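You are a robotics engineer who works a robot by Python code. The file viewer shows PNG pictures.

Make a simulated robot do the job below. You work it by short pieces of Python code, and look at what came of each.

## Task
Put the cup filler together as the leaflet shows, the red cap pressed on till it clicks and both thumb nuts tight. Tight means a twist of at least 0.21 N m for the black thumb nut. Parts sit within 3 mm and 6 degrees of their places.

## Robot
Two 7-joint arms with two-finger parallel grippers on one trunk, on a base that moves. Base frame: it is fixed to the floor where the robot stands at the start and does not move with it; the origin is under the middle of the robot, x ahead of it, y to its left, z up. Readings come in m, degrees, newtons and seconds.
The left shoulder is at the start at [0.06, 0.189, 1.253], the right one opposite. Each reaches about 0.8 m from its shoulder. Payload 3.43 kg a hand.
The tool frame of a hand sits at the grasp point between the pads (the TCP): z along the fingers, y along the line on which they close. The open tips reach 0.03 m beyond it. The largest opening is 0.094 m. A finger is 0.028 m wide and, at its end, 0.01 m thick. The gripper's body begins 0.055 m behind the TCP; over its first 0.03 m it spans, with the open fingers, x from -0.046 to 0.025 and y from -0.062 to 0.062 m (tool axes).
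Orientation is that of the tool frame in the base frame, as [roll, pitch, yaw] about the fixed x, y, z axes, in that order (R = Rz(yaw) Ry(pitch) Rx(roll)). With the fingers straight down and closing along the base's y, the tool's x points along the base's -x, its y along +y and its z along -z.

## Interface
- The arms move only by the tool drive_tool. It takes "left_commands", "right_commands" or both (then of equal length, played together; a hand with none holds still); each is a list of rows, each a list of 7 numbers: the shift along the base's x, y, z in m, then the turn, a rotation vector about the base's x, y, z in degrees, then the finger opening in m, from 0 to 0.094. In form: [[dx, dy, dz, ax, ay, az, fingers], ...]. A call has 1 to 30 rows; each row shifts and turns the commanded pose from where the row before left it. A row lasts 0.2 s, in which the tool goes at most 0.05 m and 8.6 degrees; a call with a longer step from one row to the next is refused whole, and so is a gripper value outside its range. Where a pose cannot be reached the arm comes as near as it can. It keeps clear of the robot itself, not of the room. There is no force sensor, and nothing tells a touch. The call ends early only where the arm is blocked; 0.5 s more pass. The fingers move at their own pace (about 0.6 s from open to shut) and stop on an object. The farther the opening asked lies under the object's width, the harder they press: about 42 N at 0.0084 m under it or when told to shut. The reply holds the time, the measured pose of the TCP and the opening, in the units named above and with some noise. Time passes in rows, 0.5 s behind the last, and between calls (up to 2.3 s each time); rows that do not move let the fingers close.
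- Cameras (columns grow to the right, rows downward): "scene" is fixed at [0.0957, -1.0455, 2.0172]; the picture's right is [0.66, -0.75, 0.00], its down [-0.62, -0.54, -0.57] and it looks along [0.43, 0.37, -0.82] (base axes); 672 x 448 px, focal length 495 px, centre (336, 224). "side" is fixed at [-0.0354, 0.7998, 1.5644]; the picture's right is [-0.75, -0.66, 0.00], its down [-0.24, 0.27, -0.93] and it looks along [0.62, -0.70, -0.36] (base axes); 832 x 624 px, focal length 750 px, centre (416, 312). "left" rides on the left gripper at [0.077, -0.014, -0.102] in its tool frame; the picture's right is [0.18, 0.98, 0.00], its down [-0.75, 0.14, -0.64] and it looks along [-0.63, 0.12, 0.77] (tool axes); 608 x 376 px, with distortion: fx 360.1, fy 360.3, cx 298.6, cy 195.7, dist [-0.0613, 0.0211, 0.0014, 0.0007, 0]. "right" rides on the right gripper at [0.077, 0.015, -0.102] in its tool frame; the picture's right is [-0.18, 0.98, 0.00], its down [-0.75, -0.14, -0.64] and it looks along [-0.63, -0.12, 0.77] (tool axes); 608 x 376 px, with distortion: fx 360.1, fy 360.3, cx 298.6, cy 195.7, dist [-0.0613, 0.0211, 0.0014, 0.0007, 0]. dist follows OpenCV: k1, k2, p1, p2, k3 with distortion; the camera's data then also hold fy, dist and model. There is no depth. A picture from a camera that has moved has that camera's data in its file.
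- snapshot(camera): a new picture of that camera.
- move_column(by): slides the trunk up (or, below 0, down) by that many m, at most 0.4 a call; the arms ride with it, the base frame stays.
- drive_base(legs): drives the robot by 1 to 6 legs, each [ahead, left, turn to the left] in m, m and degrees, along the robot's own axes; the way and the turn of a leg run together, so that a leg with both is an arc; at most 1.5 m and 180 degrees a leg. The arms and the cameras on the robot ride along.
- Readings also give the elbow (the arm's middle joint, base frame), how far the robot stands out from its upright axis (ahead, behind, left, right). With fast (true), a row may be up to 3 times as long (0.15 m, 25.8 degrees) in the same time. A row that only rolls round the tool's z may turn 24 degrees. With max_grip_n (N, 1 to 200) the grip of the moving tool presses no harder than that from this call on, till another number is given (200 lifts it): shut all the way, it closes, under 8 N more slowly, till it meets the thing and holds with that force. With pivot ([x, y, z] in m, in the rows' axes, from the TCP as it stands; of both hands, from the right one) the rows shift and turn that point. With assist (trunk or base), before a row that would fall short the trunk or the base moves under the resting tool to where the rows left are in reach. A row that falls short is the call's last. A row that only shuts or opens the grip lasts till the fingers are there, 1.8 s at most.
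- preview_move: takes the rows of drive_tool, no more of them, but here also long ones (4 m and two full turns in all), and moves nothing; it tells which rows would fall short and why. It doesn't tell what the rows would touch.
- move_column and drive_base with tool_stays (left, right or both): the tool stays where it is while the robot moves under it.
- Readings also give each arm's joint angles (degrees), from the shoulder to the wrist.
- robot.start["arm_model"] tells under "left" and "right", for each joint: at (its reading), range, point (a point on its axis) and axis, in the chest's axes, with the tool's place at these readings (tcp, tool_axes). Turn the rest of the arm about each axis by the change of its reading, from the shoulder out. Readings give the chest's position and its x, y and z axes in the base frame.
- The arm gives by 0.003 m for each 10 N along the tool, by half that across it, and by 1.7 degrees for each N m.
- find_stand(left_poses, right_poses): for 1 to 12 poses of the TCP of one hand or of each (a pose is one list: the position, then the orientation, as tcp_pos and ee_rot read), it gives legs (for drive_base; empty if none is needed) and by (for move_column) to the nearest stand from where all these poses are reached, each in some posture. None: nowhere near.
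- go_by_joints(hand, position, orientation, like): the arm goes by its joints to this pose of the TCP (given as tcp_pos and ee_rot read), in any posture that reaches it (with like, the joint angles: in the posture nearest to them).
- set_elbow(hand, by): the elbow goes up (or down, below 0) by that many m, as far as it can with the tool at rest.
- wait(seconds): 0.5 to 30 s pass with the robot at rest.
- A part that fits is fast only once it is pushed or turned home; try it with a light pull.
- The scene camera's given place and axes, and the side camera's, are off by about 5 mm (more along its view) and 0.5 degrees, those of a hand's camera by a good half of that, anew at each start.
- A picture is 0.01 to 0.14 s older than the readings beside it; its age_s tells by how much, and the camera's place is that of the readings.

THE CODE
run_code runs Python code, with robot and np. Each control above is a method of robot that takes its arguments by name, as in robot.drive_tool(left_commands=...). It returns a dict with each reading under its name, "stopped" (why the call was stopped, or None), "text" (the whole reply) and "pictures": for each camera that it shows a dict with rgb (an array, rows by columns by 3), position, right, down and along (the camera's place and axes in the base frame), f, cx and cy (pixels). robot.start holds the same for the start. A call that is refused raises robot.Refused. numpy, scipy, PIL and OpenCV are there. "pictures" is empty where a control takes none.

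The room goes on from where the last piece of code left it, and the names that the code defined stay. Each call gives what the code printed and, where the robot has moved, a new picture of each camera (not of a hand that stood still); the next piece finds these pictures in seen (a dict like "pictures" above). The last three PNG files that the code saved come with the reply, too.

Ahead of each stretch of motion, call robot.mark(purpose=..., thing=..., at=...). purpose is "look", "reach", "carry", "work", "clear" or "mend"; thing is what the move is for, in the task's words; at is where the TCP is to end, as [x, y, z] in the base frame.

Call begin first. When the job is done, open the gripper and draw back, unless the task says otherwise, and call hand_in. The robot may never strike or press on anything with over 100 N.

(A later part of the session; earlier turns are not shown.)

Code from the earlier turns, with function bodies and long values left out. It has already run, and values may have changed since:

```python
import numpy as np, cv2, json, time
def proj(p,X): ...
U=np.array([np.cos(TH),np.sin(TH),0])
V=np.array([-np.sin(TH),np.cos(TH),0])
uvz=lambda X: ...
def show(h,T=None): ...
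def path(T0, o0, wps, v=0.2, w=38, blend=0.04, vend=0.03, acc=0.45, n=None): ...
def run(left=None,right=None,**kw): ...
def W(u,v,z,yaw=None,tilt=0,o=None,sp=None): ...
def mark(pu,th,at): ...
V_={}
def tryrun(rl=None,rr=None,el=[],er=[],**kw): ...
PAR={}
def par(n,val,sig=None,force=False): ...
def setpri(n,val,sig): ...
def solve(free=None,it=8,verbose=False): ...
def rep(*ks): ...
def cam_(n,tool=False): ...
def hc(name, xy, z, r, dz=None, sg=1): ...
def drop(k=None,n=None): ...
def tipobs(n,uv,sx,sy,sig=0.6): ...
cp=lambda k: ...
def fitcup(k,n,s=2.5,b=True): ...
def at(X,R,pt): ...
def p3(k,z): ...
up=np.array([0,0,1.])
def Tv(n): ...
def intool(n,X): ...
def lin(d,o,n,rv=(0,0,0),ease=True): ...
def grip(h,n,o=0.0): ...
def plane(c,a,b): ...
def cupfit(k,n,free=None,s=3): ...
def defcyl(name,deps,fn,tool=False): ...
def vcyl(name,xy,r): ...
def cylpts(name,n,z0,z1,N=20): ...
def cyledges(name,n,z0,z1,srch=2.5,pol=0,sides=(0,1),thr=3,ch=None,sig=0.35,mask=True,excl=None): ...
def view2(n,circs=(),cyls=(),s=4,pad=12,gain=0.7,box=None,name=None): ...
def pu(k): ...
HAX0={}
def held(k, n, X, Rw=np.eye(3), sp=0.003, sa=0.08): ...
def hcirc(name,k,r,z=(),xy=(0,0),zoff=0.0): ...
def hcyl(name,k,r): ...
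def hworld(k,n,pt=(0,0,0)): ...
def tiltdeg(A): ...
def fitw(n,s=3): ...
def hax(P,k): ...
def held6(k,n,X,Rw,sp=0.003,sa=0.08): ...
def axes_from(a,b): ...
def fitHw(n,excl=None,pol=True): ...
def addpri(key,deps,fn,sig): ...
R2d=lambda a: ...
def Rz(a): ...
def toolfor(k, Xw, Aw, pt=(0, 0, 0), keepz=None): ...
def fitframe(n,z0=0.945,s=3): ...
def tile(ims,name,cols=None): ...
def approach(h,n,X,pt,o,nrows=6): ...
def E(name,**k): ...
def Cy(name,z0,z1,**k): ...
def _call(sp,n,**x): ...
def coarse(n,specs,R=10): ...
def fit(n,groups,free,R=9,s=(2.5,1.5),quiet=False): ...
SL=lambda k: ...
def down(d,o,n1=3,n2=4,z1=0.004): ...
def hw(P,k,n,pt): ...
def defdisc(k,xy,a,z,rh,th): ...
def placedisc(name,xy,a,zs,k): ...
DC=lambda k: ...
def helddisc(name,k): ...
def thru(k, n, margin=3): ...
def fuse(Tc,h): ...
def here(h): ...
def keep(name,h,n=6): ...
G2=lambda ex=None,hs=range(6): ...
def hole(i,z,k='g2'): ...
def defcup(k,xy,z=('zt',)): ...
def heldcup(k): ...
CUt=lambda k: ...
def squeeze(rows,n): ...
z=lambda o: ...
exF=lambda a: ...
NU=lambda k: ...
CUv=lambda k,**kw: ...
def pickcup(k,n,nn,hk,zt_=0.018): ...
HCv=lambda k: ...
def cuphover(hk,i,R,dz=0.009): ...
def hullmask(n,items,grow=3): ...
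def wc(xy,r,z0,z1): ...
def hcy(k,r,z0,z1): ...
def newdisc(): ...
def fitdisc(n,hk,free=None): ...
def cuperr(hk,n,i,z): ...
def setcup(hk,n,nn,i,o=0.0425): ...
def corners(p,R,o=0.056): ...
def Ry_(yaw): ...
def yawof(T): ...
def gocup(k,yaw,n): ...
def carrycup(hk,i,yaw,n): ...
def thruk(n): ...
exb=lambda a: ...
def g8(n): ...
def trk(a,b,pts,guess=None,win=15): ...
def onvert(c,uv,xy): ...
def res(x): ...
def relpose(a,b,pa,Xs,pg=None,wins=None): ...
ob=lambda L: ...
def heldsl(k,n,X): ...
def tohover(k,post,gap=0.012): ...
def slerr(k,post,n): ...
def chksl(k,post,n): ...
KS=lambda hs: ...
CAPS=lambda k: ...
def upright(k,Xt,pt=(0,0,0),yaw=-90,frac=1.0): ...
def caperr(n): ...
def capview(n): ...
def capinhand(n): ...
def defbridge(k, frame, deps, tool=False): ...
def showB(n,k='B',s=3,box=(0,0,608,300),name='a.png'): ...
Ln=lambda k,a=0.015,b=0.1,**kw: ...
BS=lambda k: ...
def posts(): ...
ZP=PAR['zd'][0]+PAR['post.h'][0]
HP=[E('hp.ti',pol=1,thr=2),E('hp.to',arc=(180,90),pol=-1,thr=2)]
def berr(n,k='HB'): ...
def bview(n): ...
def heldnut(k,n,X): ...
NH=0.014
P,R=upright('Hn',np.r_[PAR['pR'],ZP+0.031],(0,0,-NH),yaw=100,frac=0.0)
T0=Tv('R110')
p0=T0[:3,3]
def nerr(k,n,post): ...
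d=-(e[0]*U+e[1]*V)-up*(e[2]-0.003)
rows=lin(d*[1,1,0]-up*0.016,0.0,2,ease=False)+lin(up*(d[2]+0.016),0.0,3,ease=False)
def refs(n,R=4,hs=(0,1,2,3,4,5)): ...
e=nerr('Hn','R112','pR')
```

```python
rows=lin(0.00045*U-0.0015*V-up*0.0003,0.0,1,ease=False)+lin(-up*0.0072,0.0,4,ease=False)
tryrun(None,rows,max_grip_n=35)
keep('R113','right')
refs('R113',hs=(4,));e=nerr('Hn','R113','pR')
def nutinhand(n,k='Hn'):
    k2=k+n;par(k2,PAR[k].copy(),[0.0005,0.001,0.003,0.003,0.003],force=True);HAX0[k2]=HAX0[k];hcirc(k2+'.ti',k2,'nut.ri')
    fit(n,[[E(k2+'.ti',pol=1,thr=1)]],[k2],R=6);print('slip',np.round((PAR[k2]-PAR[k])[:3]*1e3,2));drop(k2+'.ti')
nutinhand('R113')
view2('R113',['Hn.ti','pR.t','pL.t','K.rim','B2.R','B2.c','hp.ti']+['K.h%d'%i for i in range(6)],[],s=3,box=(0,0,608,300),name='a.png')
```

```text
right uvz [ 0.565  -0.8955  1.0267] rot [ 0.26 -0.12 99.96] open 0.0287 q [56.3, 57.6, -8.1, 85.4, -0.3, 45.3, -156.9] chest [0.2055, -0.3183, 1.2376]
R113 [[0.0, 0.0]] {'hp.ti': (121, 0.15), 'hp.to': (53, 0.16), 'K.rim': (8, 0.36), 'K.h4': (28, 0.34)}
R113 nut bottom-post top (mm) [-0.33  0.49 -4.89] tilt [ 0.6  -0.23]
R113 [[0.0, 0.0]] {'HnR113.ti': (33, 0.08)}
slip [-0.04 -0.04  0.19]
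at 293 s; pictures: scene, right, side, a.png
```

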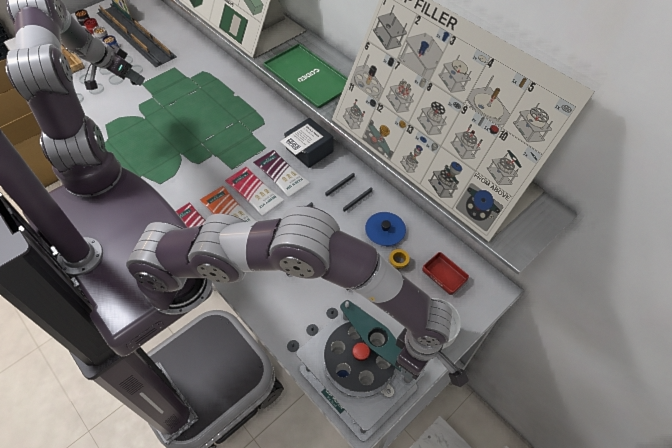

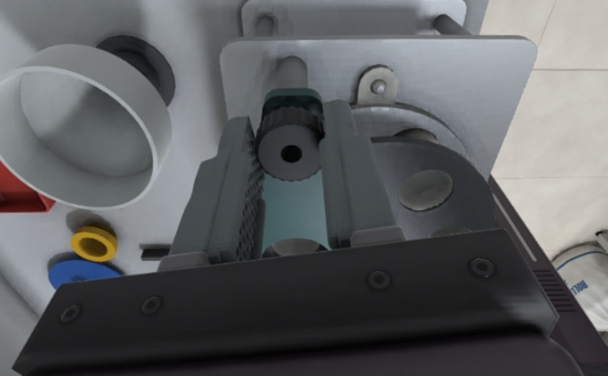

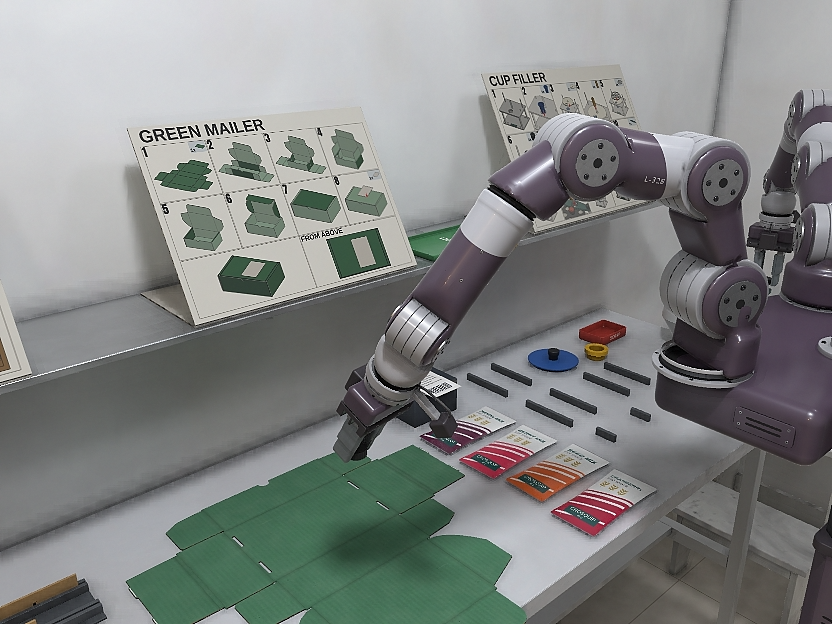

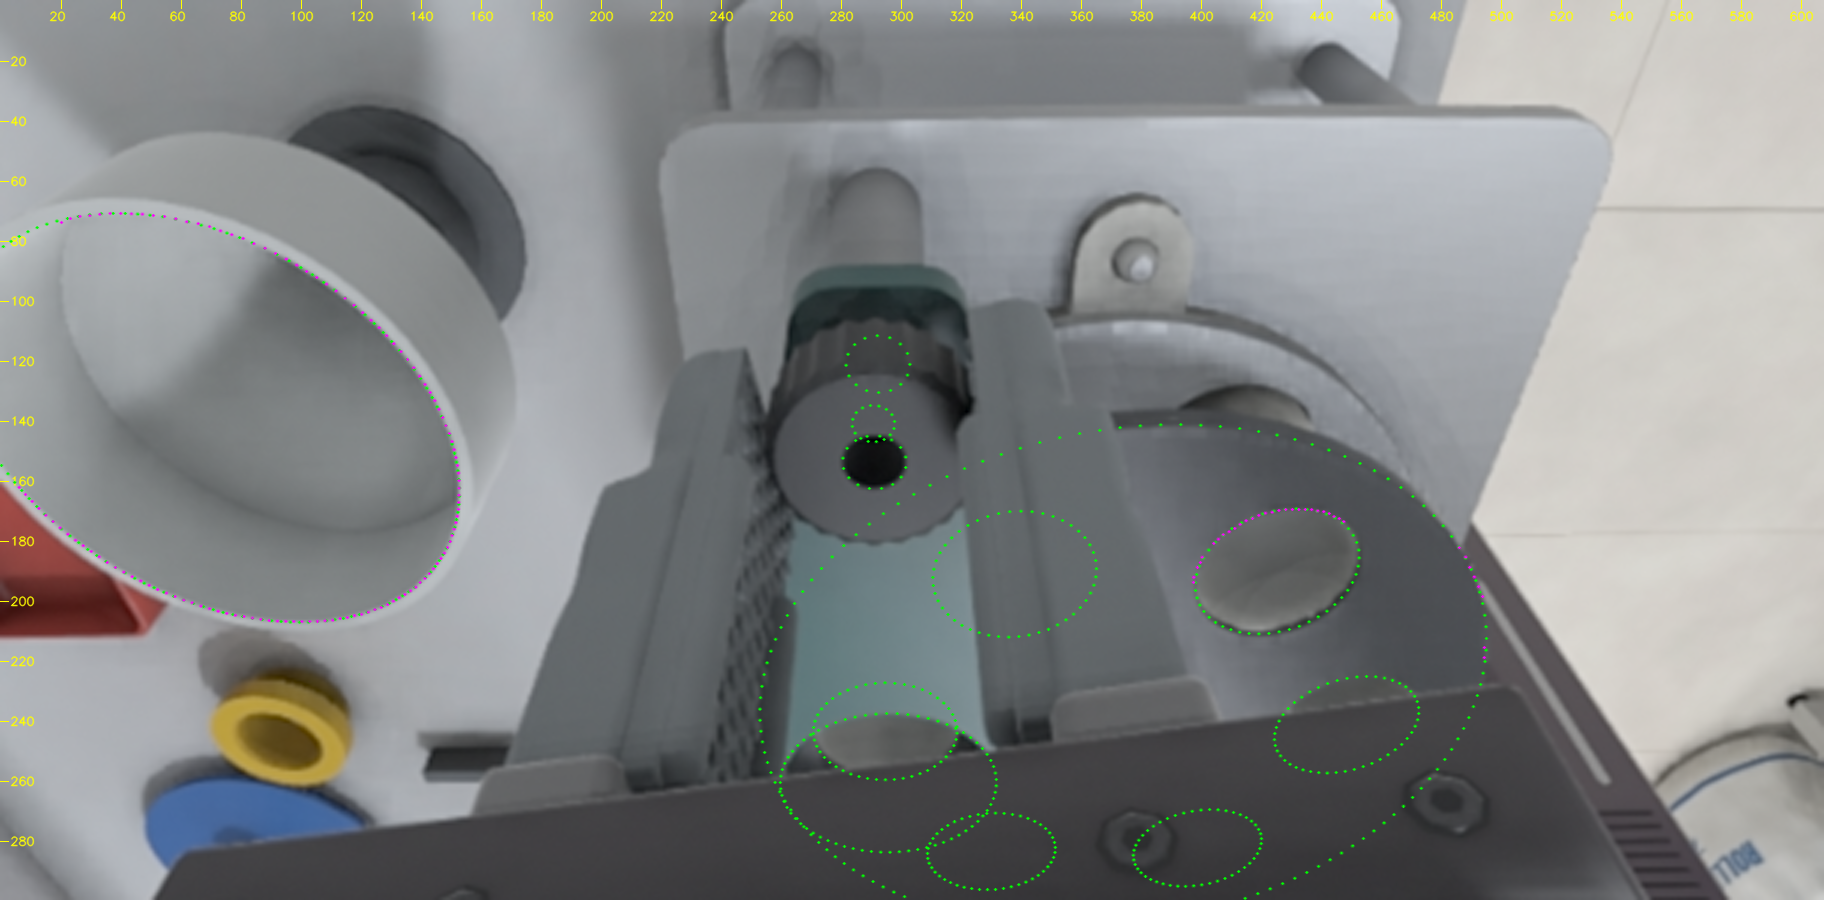

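```python
rows=lin(0.0002*U-0.0003*V-up*0.0065,0.0,4,ease=False)
tryrun(None,rows,max_grip_n=35)
keep('R114','right')
refs('R114',hs=(4,));e=nerr('Hn','R114','pR');nutinhand('R114')
view2('R114',['Hn.ti','pR.t','B2.R'],[],s=6,box=(220,60,370,200),name='a.png')
```

```text
right uvz [ 0.5657 -0.8953  1.0201] rot [ 0.38 -0.17 99.9 ] open 0.0287 q [56.1, 58.3, -7.8, 85.0, -0.4, 44.8, -156.6] chest [0.2042, -0.3176, 1.2374]
R114 [[0.0, 0.0]] {'hp.ti': (118, 0.12), 'hp.to': (51, 0.12), 'K.rim': (11, 0.39), 'K.h4': (29, 0.5)}
R114 nut bottom-post top (mm) [  0.24   0.72 -10.4 ] tilt [ 0.7  -0.27]
R114 [[0.0, 1.5]] {'HnR114.ti': (29, 0.47)}
slip [-0.02 -0.05  0.15]
at 294 s; pictures: scene, right, side, a.png
```

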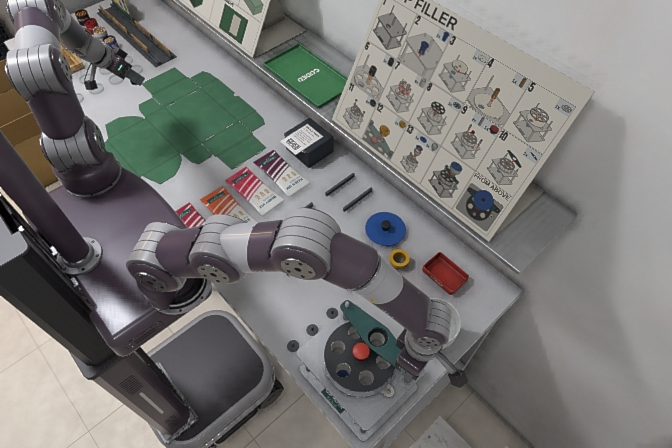

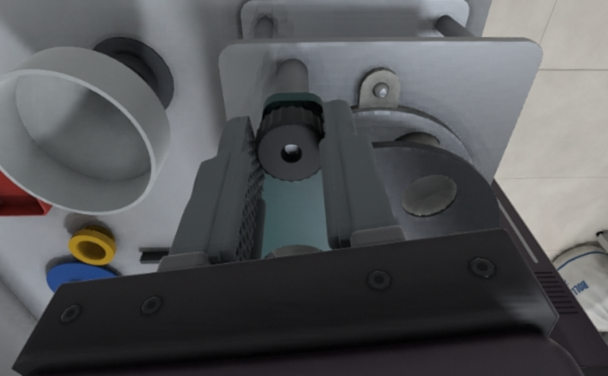

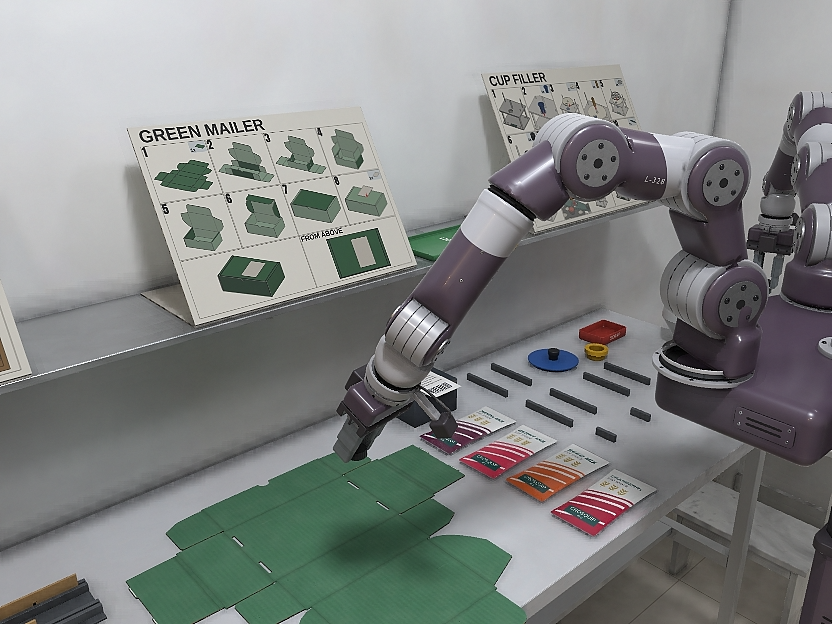

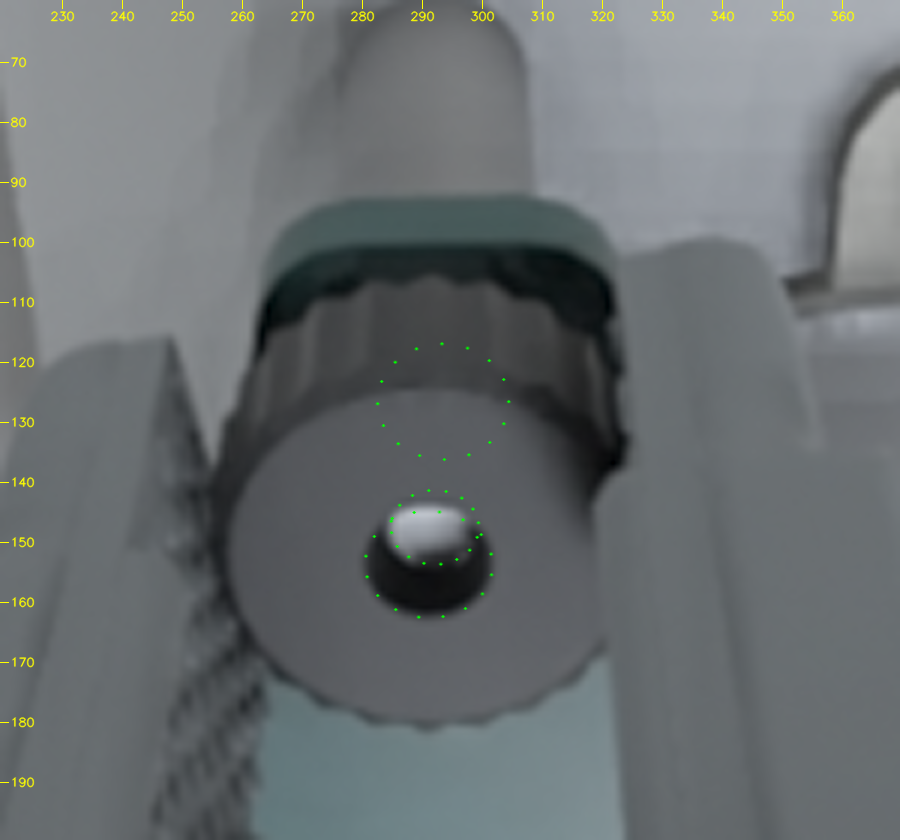

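```python
rows=lin(-0.0001*U-0.0005*V-up*0.004,0.0,3,ease=False)
tryrun(None,rows,max_grip_n=35)
keep('R115','right')
refs('R115',hs=(4,));e=nerr('Hn','R115','pR');nutinhand('R115')
view2('R115',['Hn.ti','pR.t','B2.R'],[],s=6,box=(220,60,370,200),name='a.png')
```

```text
right uvz [ 0.5657 -0.8952  1.0201] rot [ 0.37 -0.1  99.94] open 0.0287 q [56.2, 58.5, -7.8, 84.8, -0.4, 44.8, -156.7] chest [0.2056, -0.3162, 1.2376]
R115 [[0.0, 0.0]] {'hp.ti': (118, 0.11), 'hp.to': (50, 0.15), 'K.rim': (10, 0.41), 'K.h4': (28, 0.51)}
R115 nut bottom-post top (mm) [ -0.18   0.87 -11.14] tilt [ 0.71 -0.19]
R115 [[1.5, 5.0]] {'HnR115.ti': (24, 0.28)}
slip [ 0.08 -0.01  0.13]
at 295 s; pictures: scene, side, a.png
```

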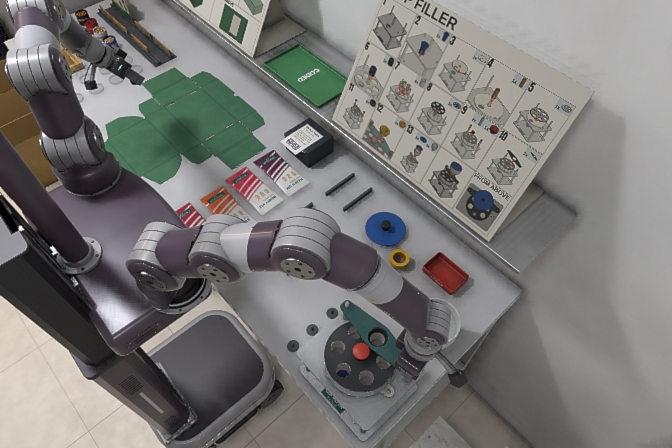

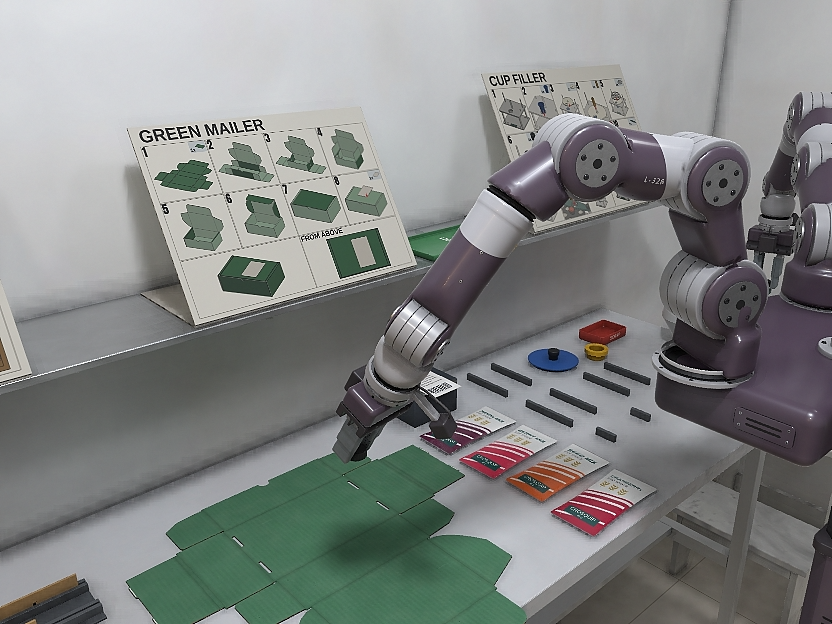

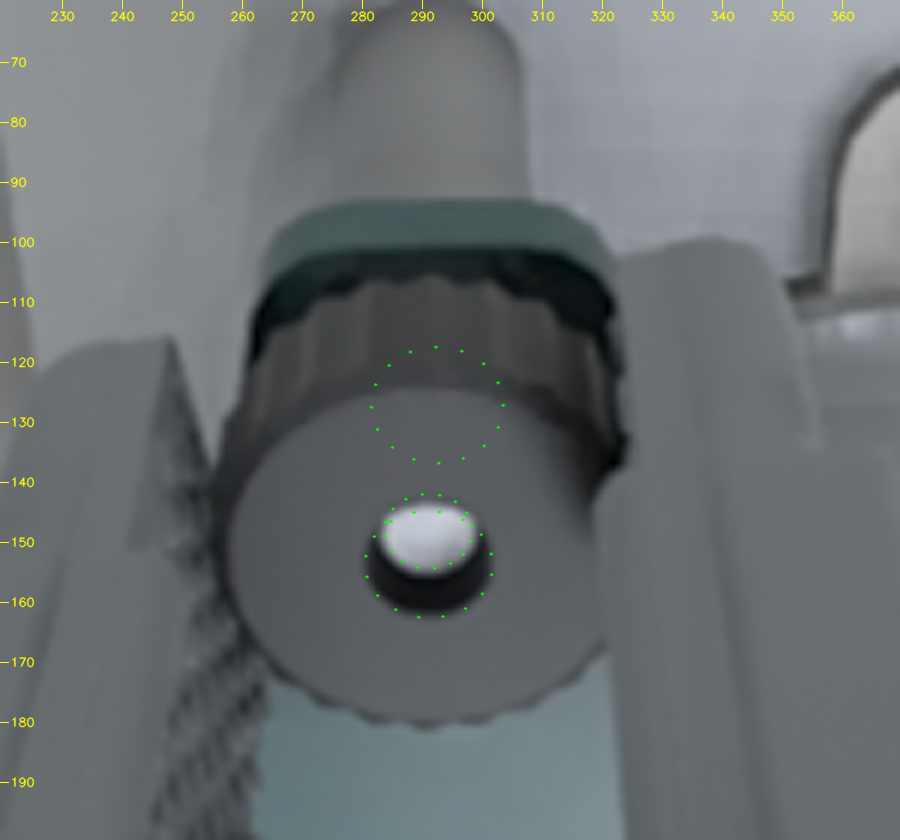

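```python
mark('work','thumb nut',Tv('R115')[:3,3]-up*0.005)
roll=lambda a,o:[0,0,0,0,0,float(a),o]
r=run(right=[roll(-12,0.0)]+[roll(-24,0.0)]*4+[roll(-12,0.0)],max_grip_n=35);show('right');print(r['stopped'])
keep('R116','right')
fit('R116',[[E('K.rim',arc=(180,115),pol=1)]+KS([0,4,5])],['vd.R116'],R=4) if False else None
nerr('Hn','R116','pR')
view2('R116',['Hn.ti','pR.t','K.rim','B2.c','hp.ti']+['K.h%d'%i for i in range(6)],[],s=3,box=(0,0,608,300),name='a.png')
```

```text
right uvz [ 0.5659 -0.8954  1.0199] rot [  0.43  -0.08 -19.88] open 0.0291 q [56.4, 57.0, -4.6, 83.0, 0.5, 44.9, -37.8] chest [0.2054, -0.3161, 1.2375]
None
R116 nut bottom-post top (mm) [  2.05  -0.27 -11.79] tilt [-0.48 -0.51]
at 296 s; pictures: scene, right, side, a.png
```

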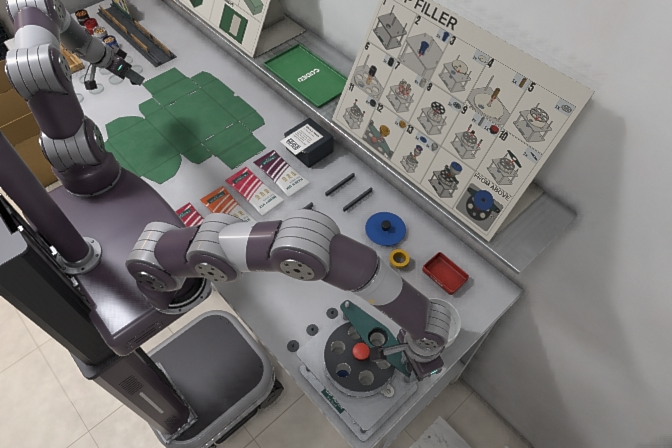

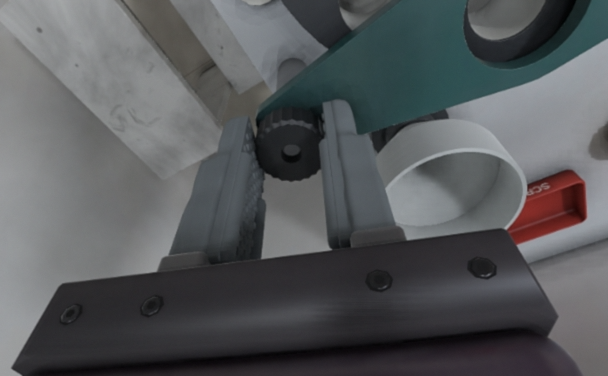

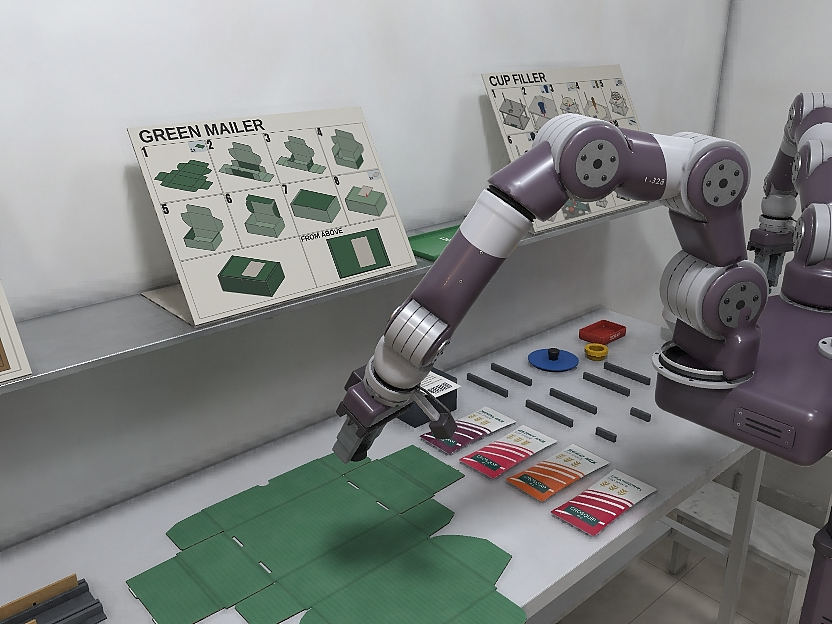

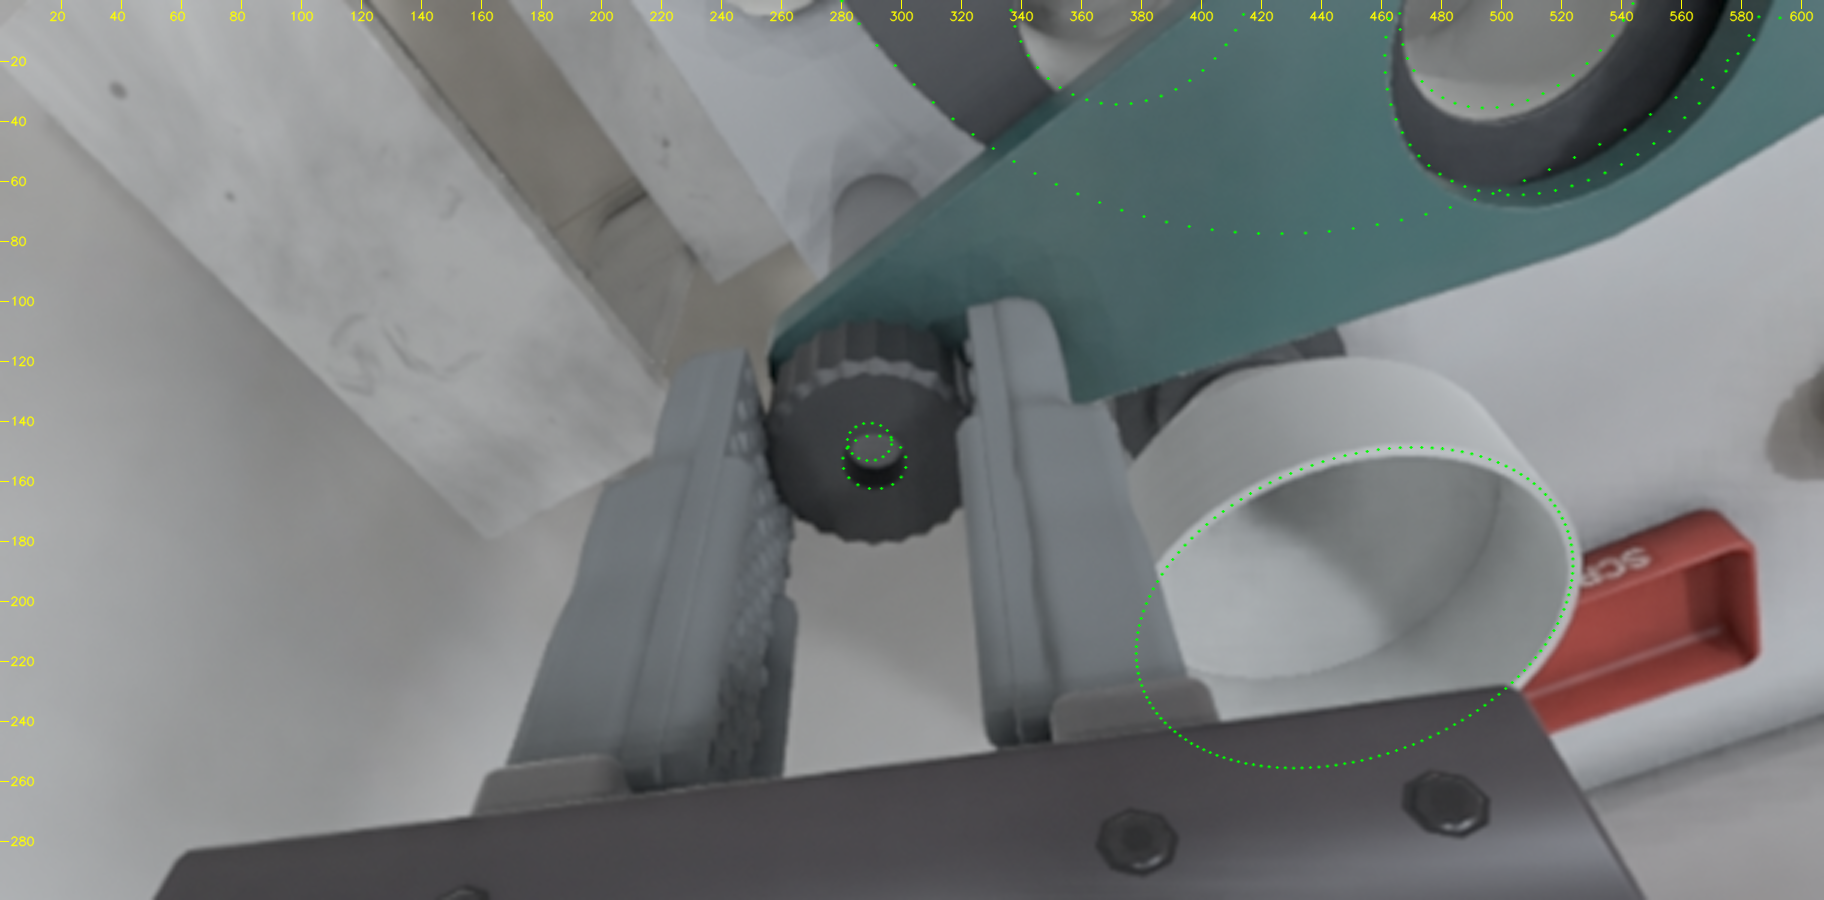

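```python
def nz(n,g=0.5,s=7,b=(245,95,335,190)):
    im=np.clip(V_[n]['rgb'],0,255)[b[1]:b[3],b[0]:b[2]].astype(np.float32);im=im/np.percentile(im,97);im=(255*np.clip(im,0,1)**g).astype(np.uint8)
    im=cv2.resize(im,None,fx=s,fy=s,interpolation=cv2.INTER_CUBIC);cv2.putText(im,n,(5,25),0,0.8,(255,255,0),2);return im
tile([nz(n) for n in('R110','R115','R116')],'a.png')
def knurl(n,k='Hn',X=None,A=None,tool=True):
    # phase of the 24 knurls along the far top edge
    c=cam_(n,tool)
    if X is None: X=PAR[k][:3];A=hax(PAR,k)
    g=cv2.cvtColor(np.clip(V_[n]['rgb'],0,255).astype(np.float32),cv2.COLOR_RGB2GRAY)
    o=np.array(c['position']);dv=A.T@(X-o);a0=np.arctan2(dv[1],dv[0])
    th=a0+np.radians(np.linspace(-45,45,181));v=0
    for r in np.linspace(0.0138,0.0152,6):
        Pp=X+(A@np.stack([r*np.cos(th),r*np.sin(th),-0.0008+0*th])).T;q=proj(c,Pp).astype(np.float32)
        v=v+cv2.remap(g,q[None,:,0],q[None,:,1],cv2.INTER_CUBIC)[0]
    v=v-np.polyval(np.polyfit(th-a0,v,3),th-a0);z_=np.sum(v*np.hanning(len(v))*np.exp(-24j*th));return np.degrees(-np.angle(-z_))/24,abs(z_)/len(v)/6
for n in('R110','R111','R113','R115','R116'): print(n,knurl(n))
fit('R116',[[E('hp.ti',arc=(0,70),pol=1,thr=2),E('hp.to',arc=(180,90),pol=-1,thr=2)]],['vd.R116'],R=5)
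fit('R116',[[E('B2.c',arc=(180,70),thr=1.5),Ln('B2.eRf',0.01,0.08,thr=2),Ln('B2.eLf',0.005,0.03,thr=2),E('K.rim',arc=(180,115),pol=1)]],['vd.R116'],R=4)
nerr('Hn','R116','pR')
```

```text
R110 (np.float64(1.5925528706938572), np.float64(1.8533630052596404))
R111 (np.float64(1.2158124576072167), np.float64(1.9440362247539926))
R113 (np.float64(1.2685318851483174), np.float64(1.8486474418744978))
R115 (np.float64(1.0943478188320437), np.float64(1.9948405981713142))
R116 (np.float64(1.2191453741944913), np.float64(2.7957999801660622))
R116 [[-1.5, 2.5]] {'hp.ti': (48, 0.14), 'hp.to': (23, 0.13)}
R116 [[2.5, -0.5]] {'B2.c': (41, 0.38), 'B2.eRf': (25, 0.44), 'B2.eLf': (24, 0.11), 'K.rim': (7, 0.84)}
R116 nut bottom-post top (mm) [  1.32   0.44 -12.99] tilt [-0.57 -0.54]
at 296 s; pictures: a.png
```

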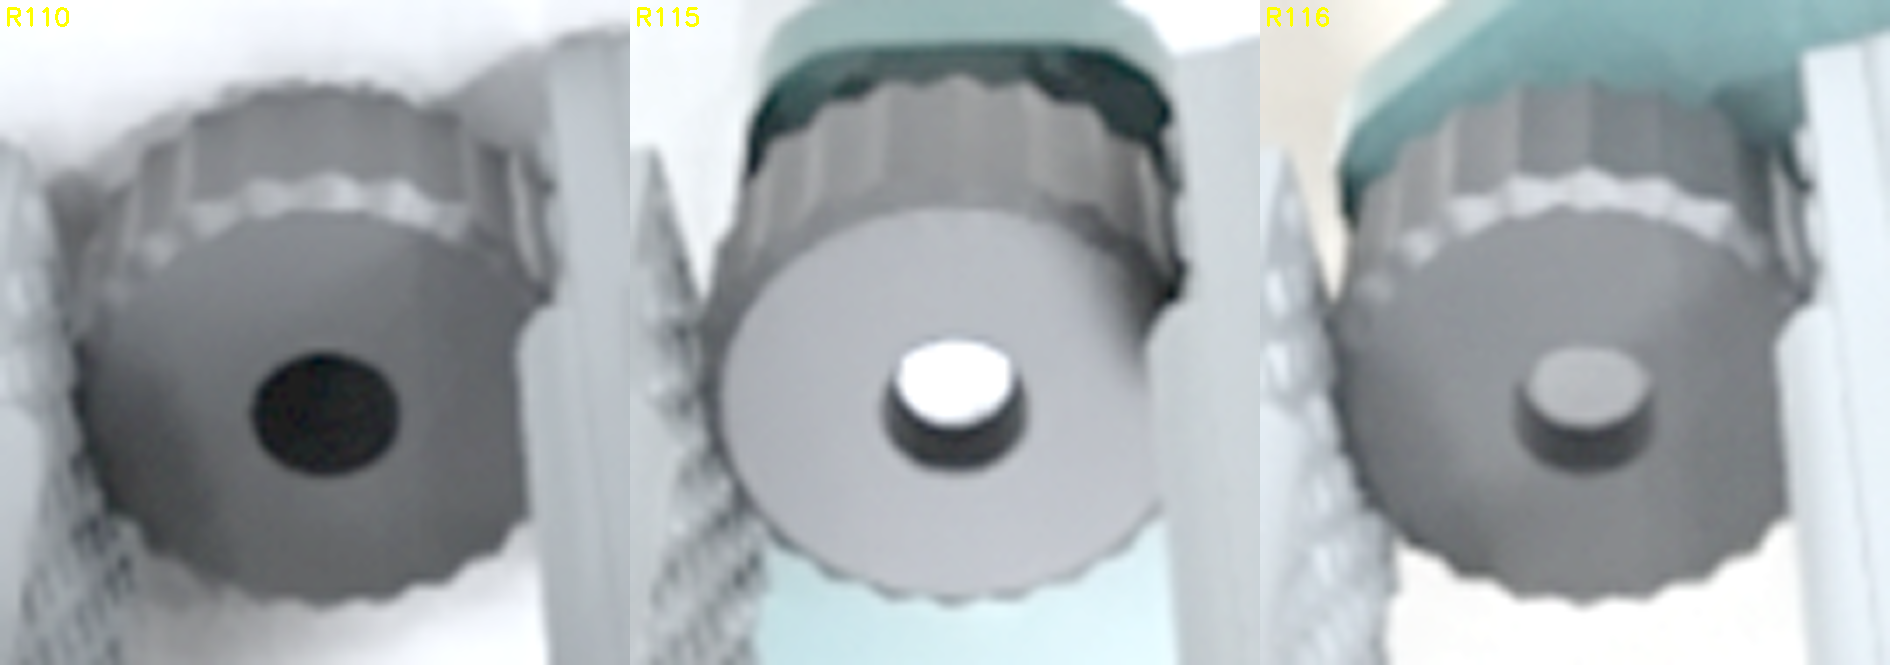

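```python
r=run(right=[roll(-14,0.0)]+[roll(-24,0.0)]*7+[roll(-16,0.0)],max_grip_n=35);show('right');print(r['stopped'])
keep('R117','right')
print(knurl('R117'));nerr('Hn','R117','pR')
tile([nz(n) for n in('R115','R116','R117')],'b.png')
view2('R117',['Hn.ti','pR.t','K.rim','B2.c','hp.ti']+['K.h%d'%i for i in range(6)],[],s=3,box=(0,0,608,300),name='a.png')
```

```text
right uvz [ 0.5651 -0.8947  1.0198] rot [  0.34  -0.16 142.23] open 0.0291 q [56.2, 54.5, 0.1, 80.9, -0.5, 44.5, 161.0] chest [0.2057, -0.3163, 1.2375]
None
(np.float64(1.638041164777057), np.float64(1.5983996345013456))
R117 nut bottom-post top (mm) [ -0.12   0.89 -11.88] tilt [0.62 0.22]
at 299 s; pictures: scene, right, side, b.png, a.png
```

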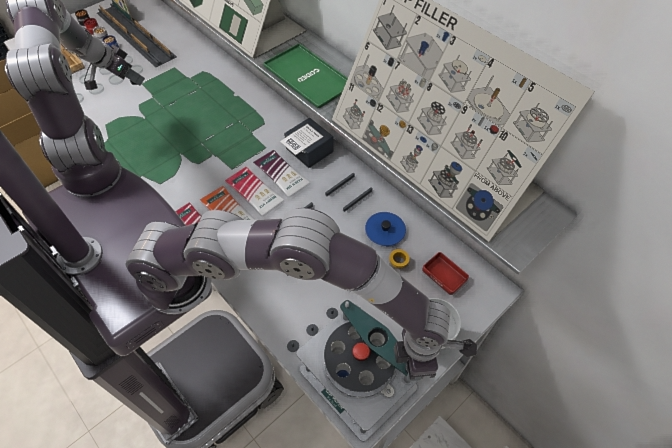

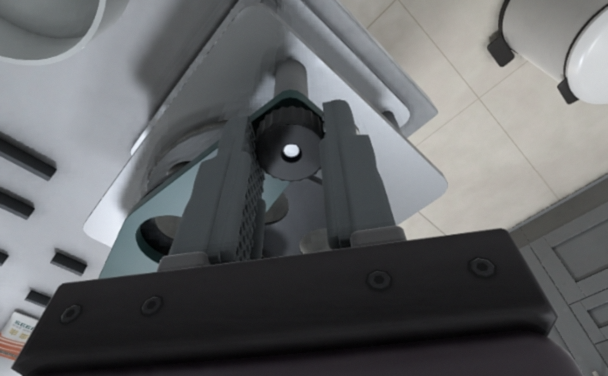

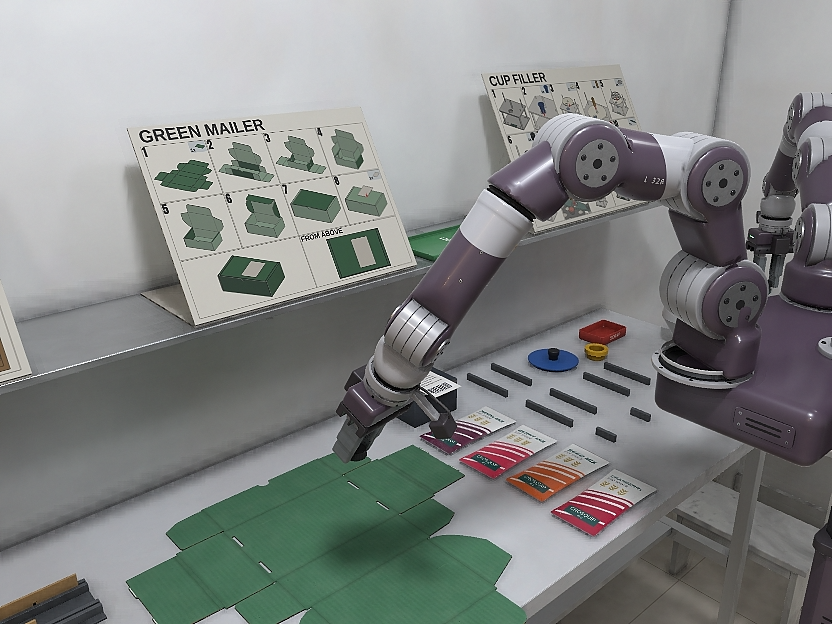

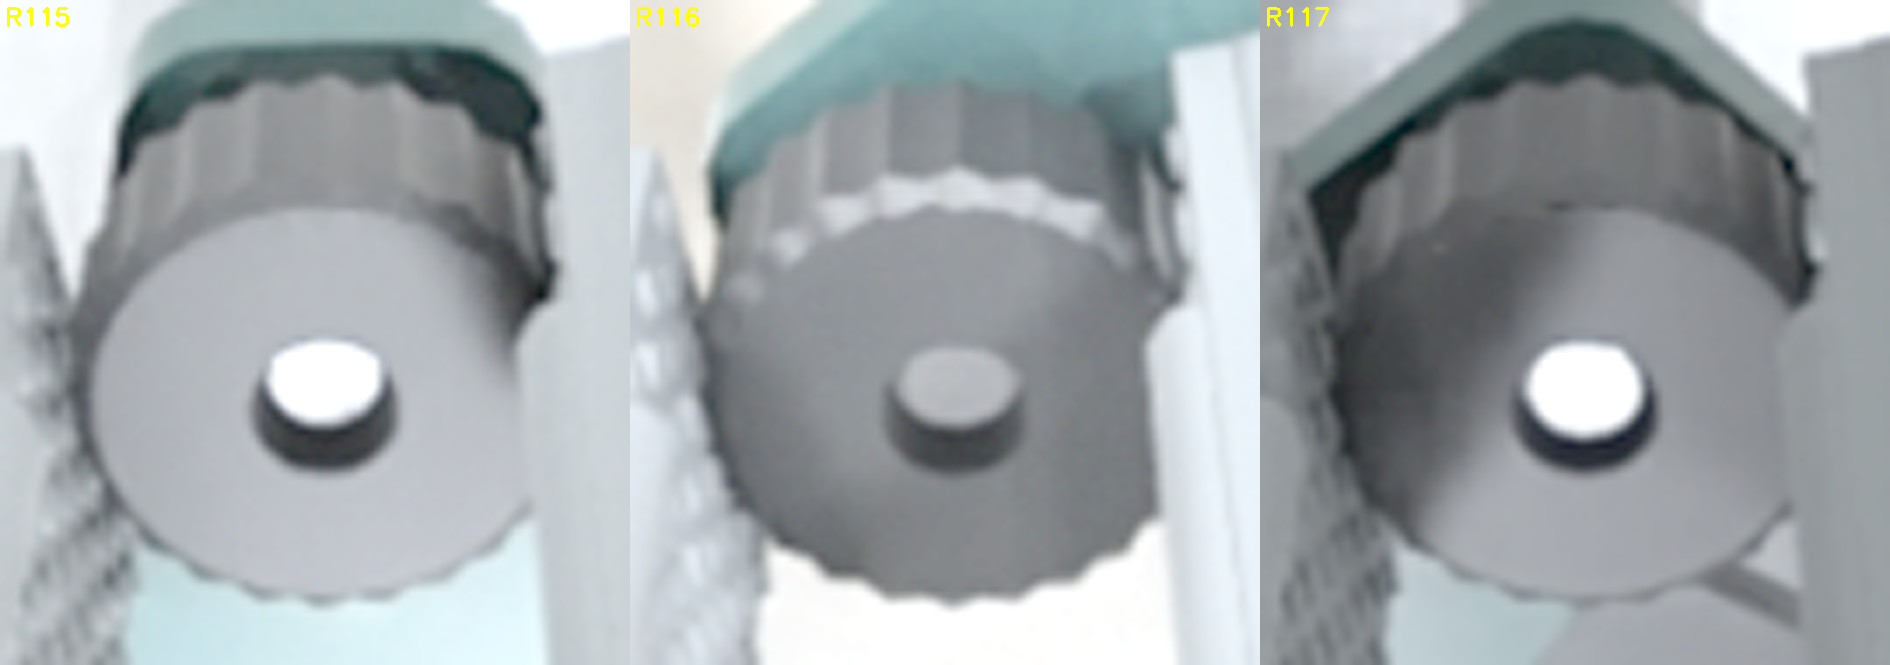

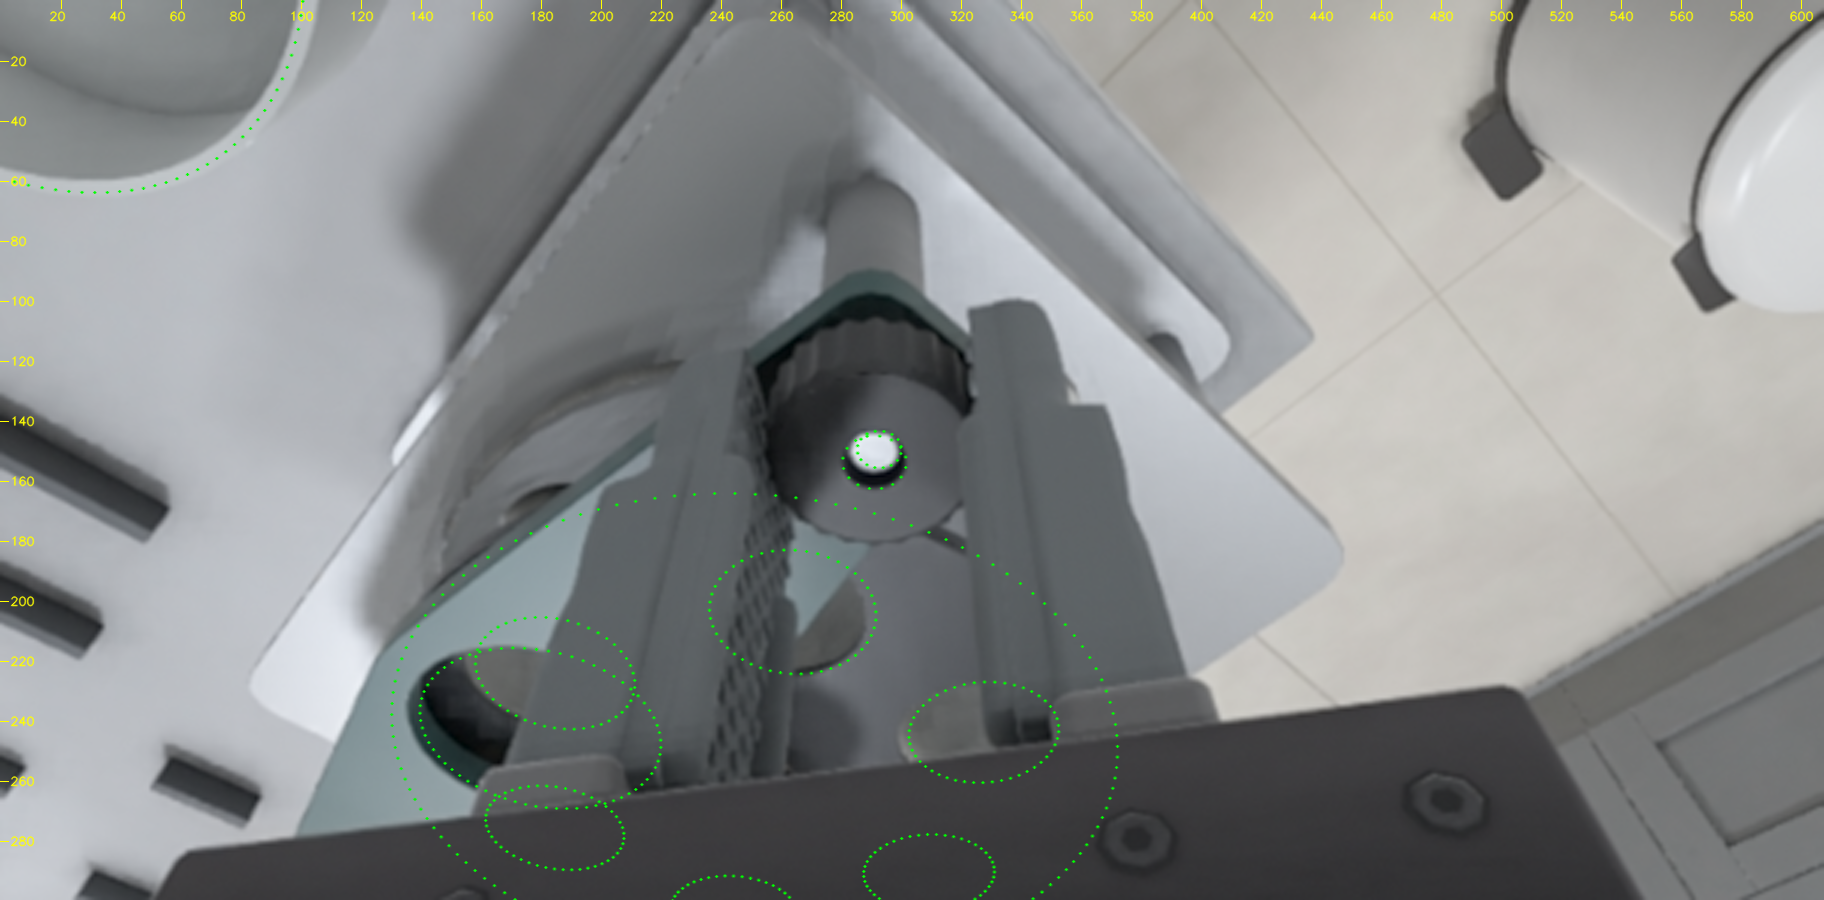

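```python
r=run(right=[z(0.038)]);show('right')
keep('R118','right')
def rotdiff(a,b):
    # camera rotation between two views at almost the same place, from far features; gives the turn about the vertical
    ga,gb=g8(a),g8(b);m=np.zeros_like(ga);m[:225]=255;m[80:,150:420]=0
    p=cv2.goodFeaturesToTrack(ga,150,0.01,8,mask=m);q,st,er=cv2.calcOpticalFlowPyrLK(ga,gb,p,None,winSize=(19,19),maxLevel=2)
    return p[st[:,0]==1,0],q[st[:,0]==1,0]
for n in('R117','R118'):
    setpri('vd.'+n,np.zeros(6),[1.5e-3]*3+[3e-3,3e-3,2e-2])
    fit(n,[[E('hp.ti',pol=1,thr=2),E('hp.to',arc=(180,90),pol=-1,thr=2)],[E('B2.cb',arc=(180,70),thr=1.5),Ln('B2.eLf',0.005,0.05,thr=2)]],['vd.'+n],R=6)
    fit(n,[[E('pR.t',arc=(180,80),pol=-1,thr=2)]],['vd.'+n],R=3)
    print(n,np.round(PAR['vd.'+n]*1e3,1),uvz(Tv(n)[:3,3]),yawof(Tv(n)),yawof(V_[n]['T']))
view2('R118',['Hn.ti','pR.t','K.rim','B2.c','hp.ti']+['K.h%d'%i for i in range(6)],[],s=3,box=(0,0,608,300),name='a.png')
```

```text
right uvz [ 0.5656 -0.8962  1.0159] rot [  0.35  -0.23 142.24] open 0.0376 q [56.2, 54.8, 0.1, 80.8, -0.5, 44.3, 161.1] chest [0.2057, -0.3189, 1.2367]
R117 [[-1.0, -4.0], [-4.5, -1.5]] {'hp.ti': (34, 0.1), 'hp.to': (10, 0.1), 'B2.cb': (11, 0.06), 'B2.eLf': (23, 0.13)}
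R117 [[0.0, 0.0]] {'pR.t': (9, 0.14)}
R117 [  0.2   0.7   0.2  -0.1  -1.  -17.9] [ 0.5649 -0.8954  1.0196] 143.26014878900418 142.23497688050767
R118 [[-0.5, -1.0], [0.0, -2.5]] {'hp.ti': (36, 0.11), 'hp.to': (10, 0.09), 'B2.eLf': (23, 0.07)}
R118 [[-0.5, -0.5]] {'pR.t': (11, 0.16)}
R118 [-0.3  0.3 -0.5  0.6 -0.4 -0.8] [ 0.5652 -0.8963  1.0165] 142.28869650556885 142.2416171681812
at 299 s; pictures: scene, right, side, a.png
```

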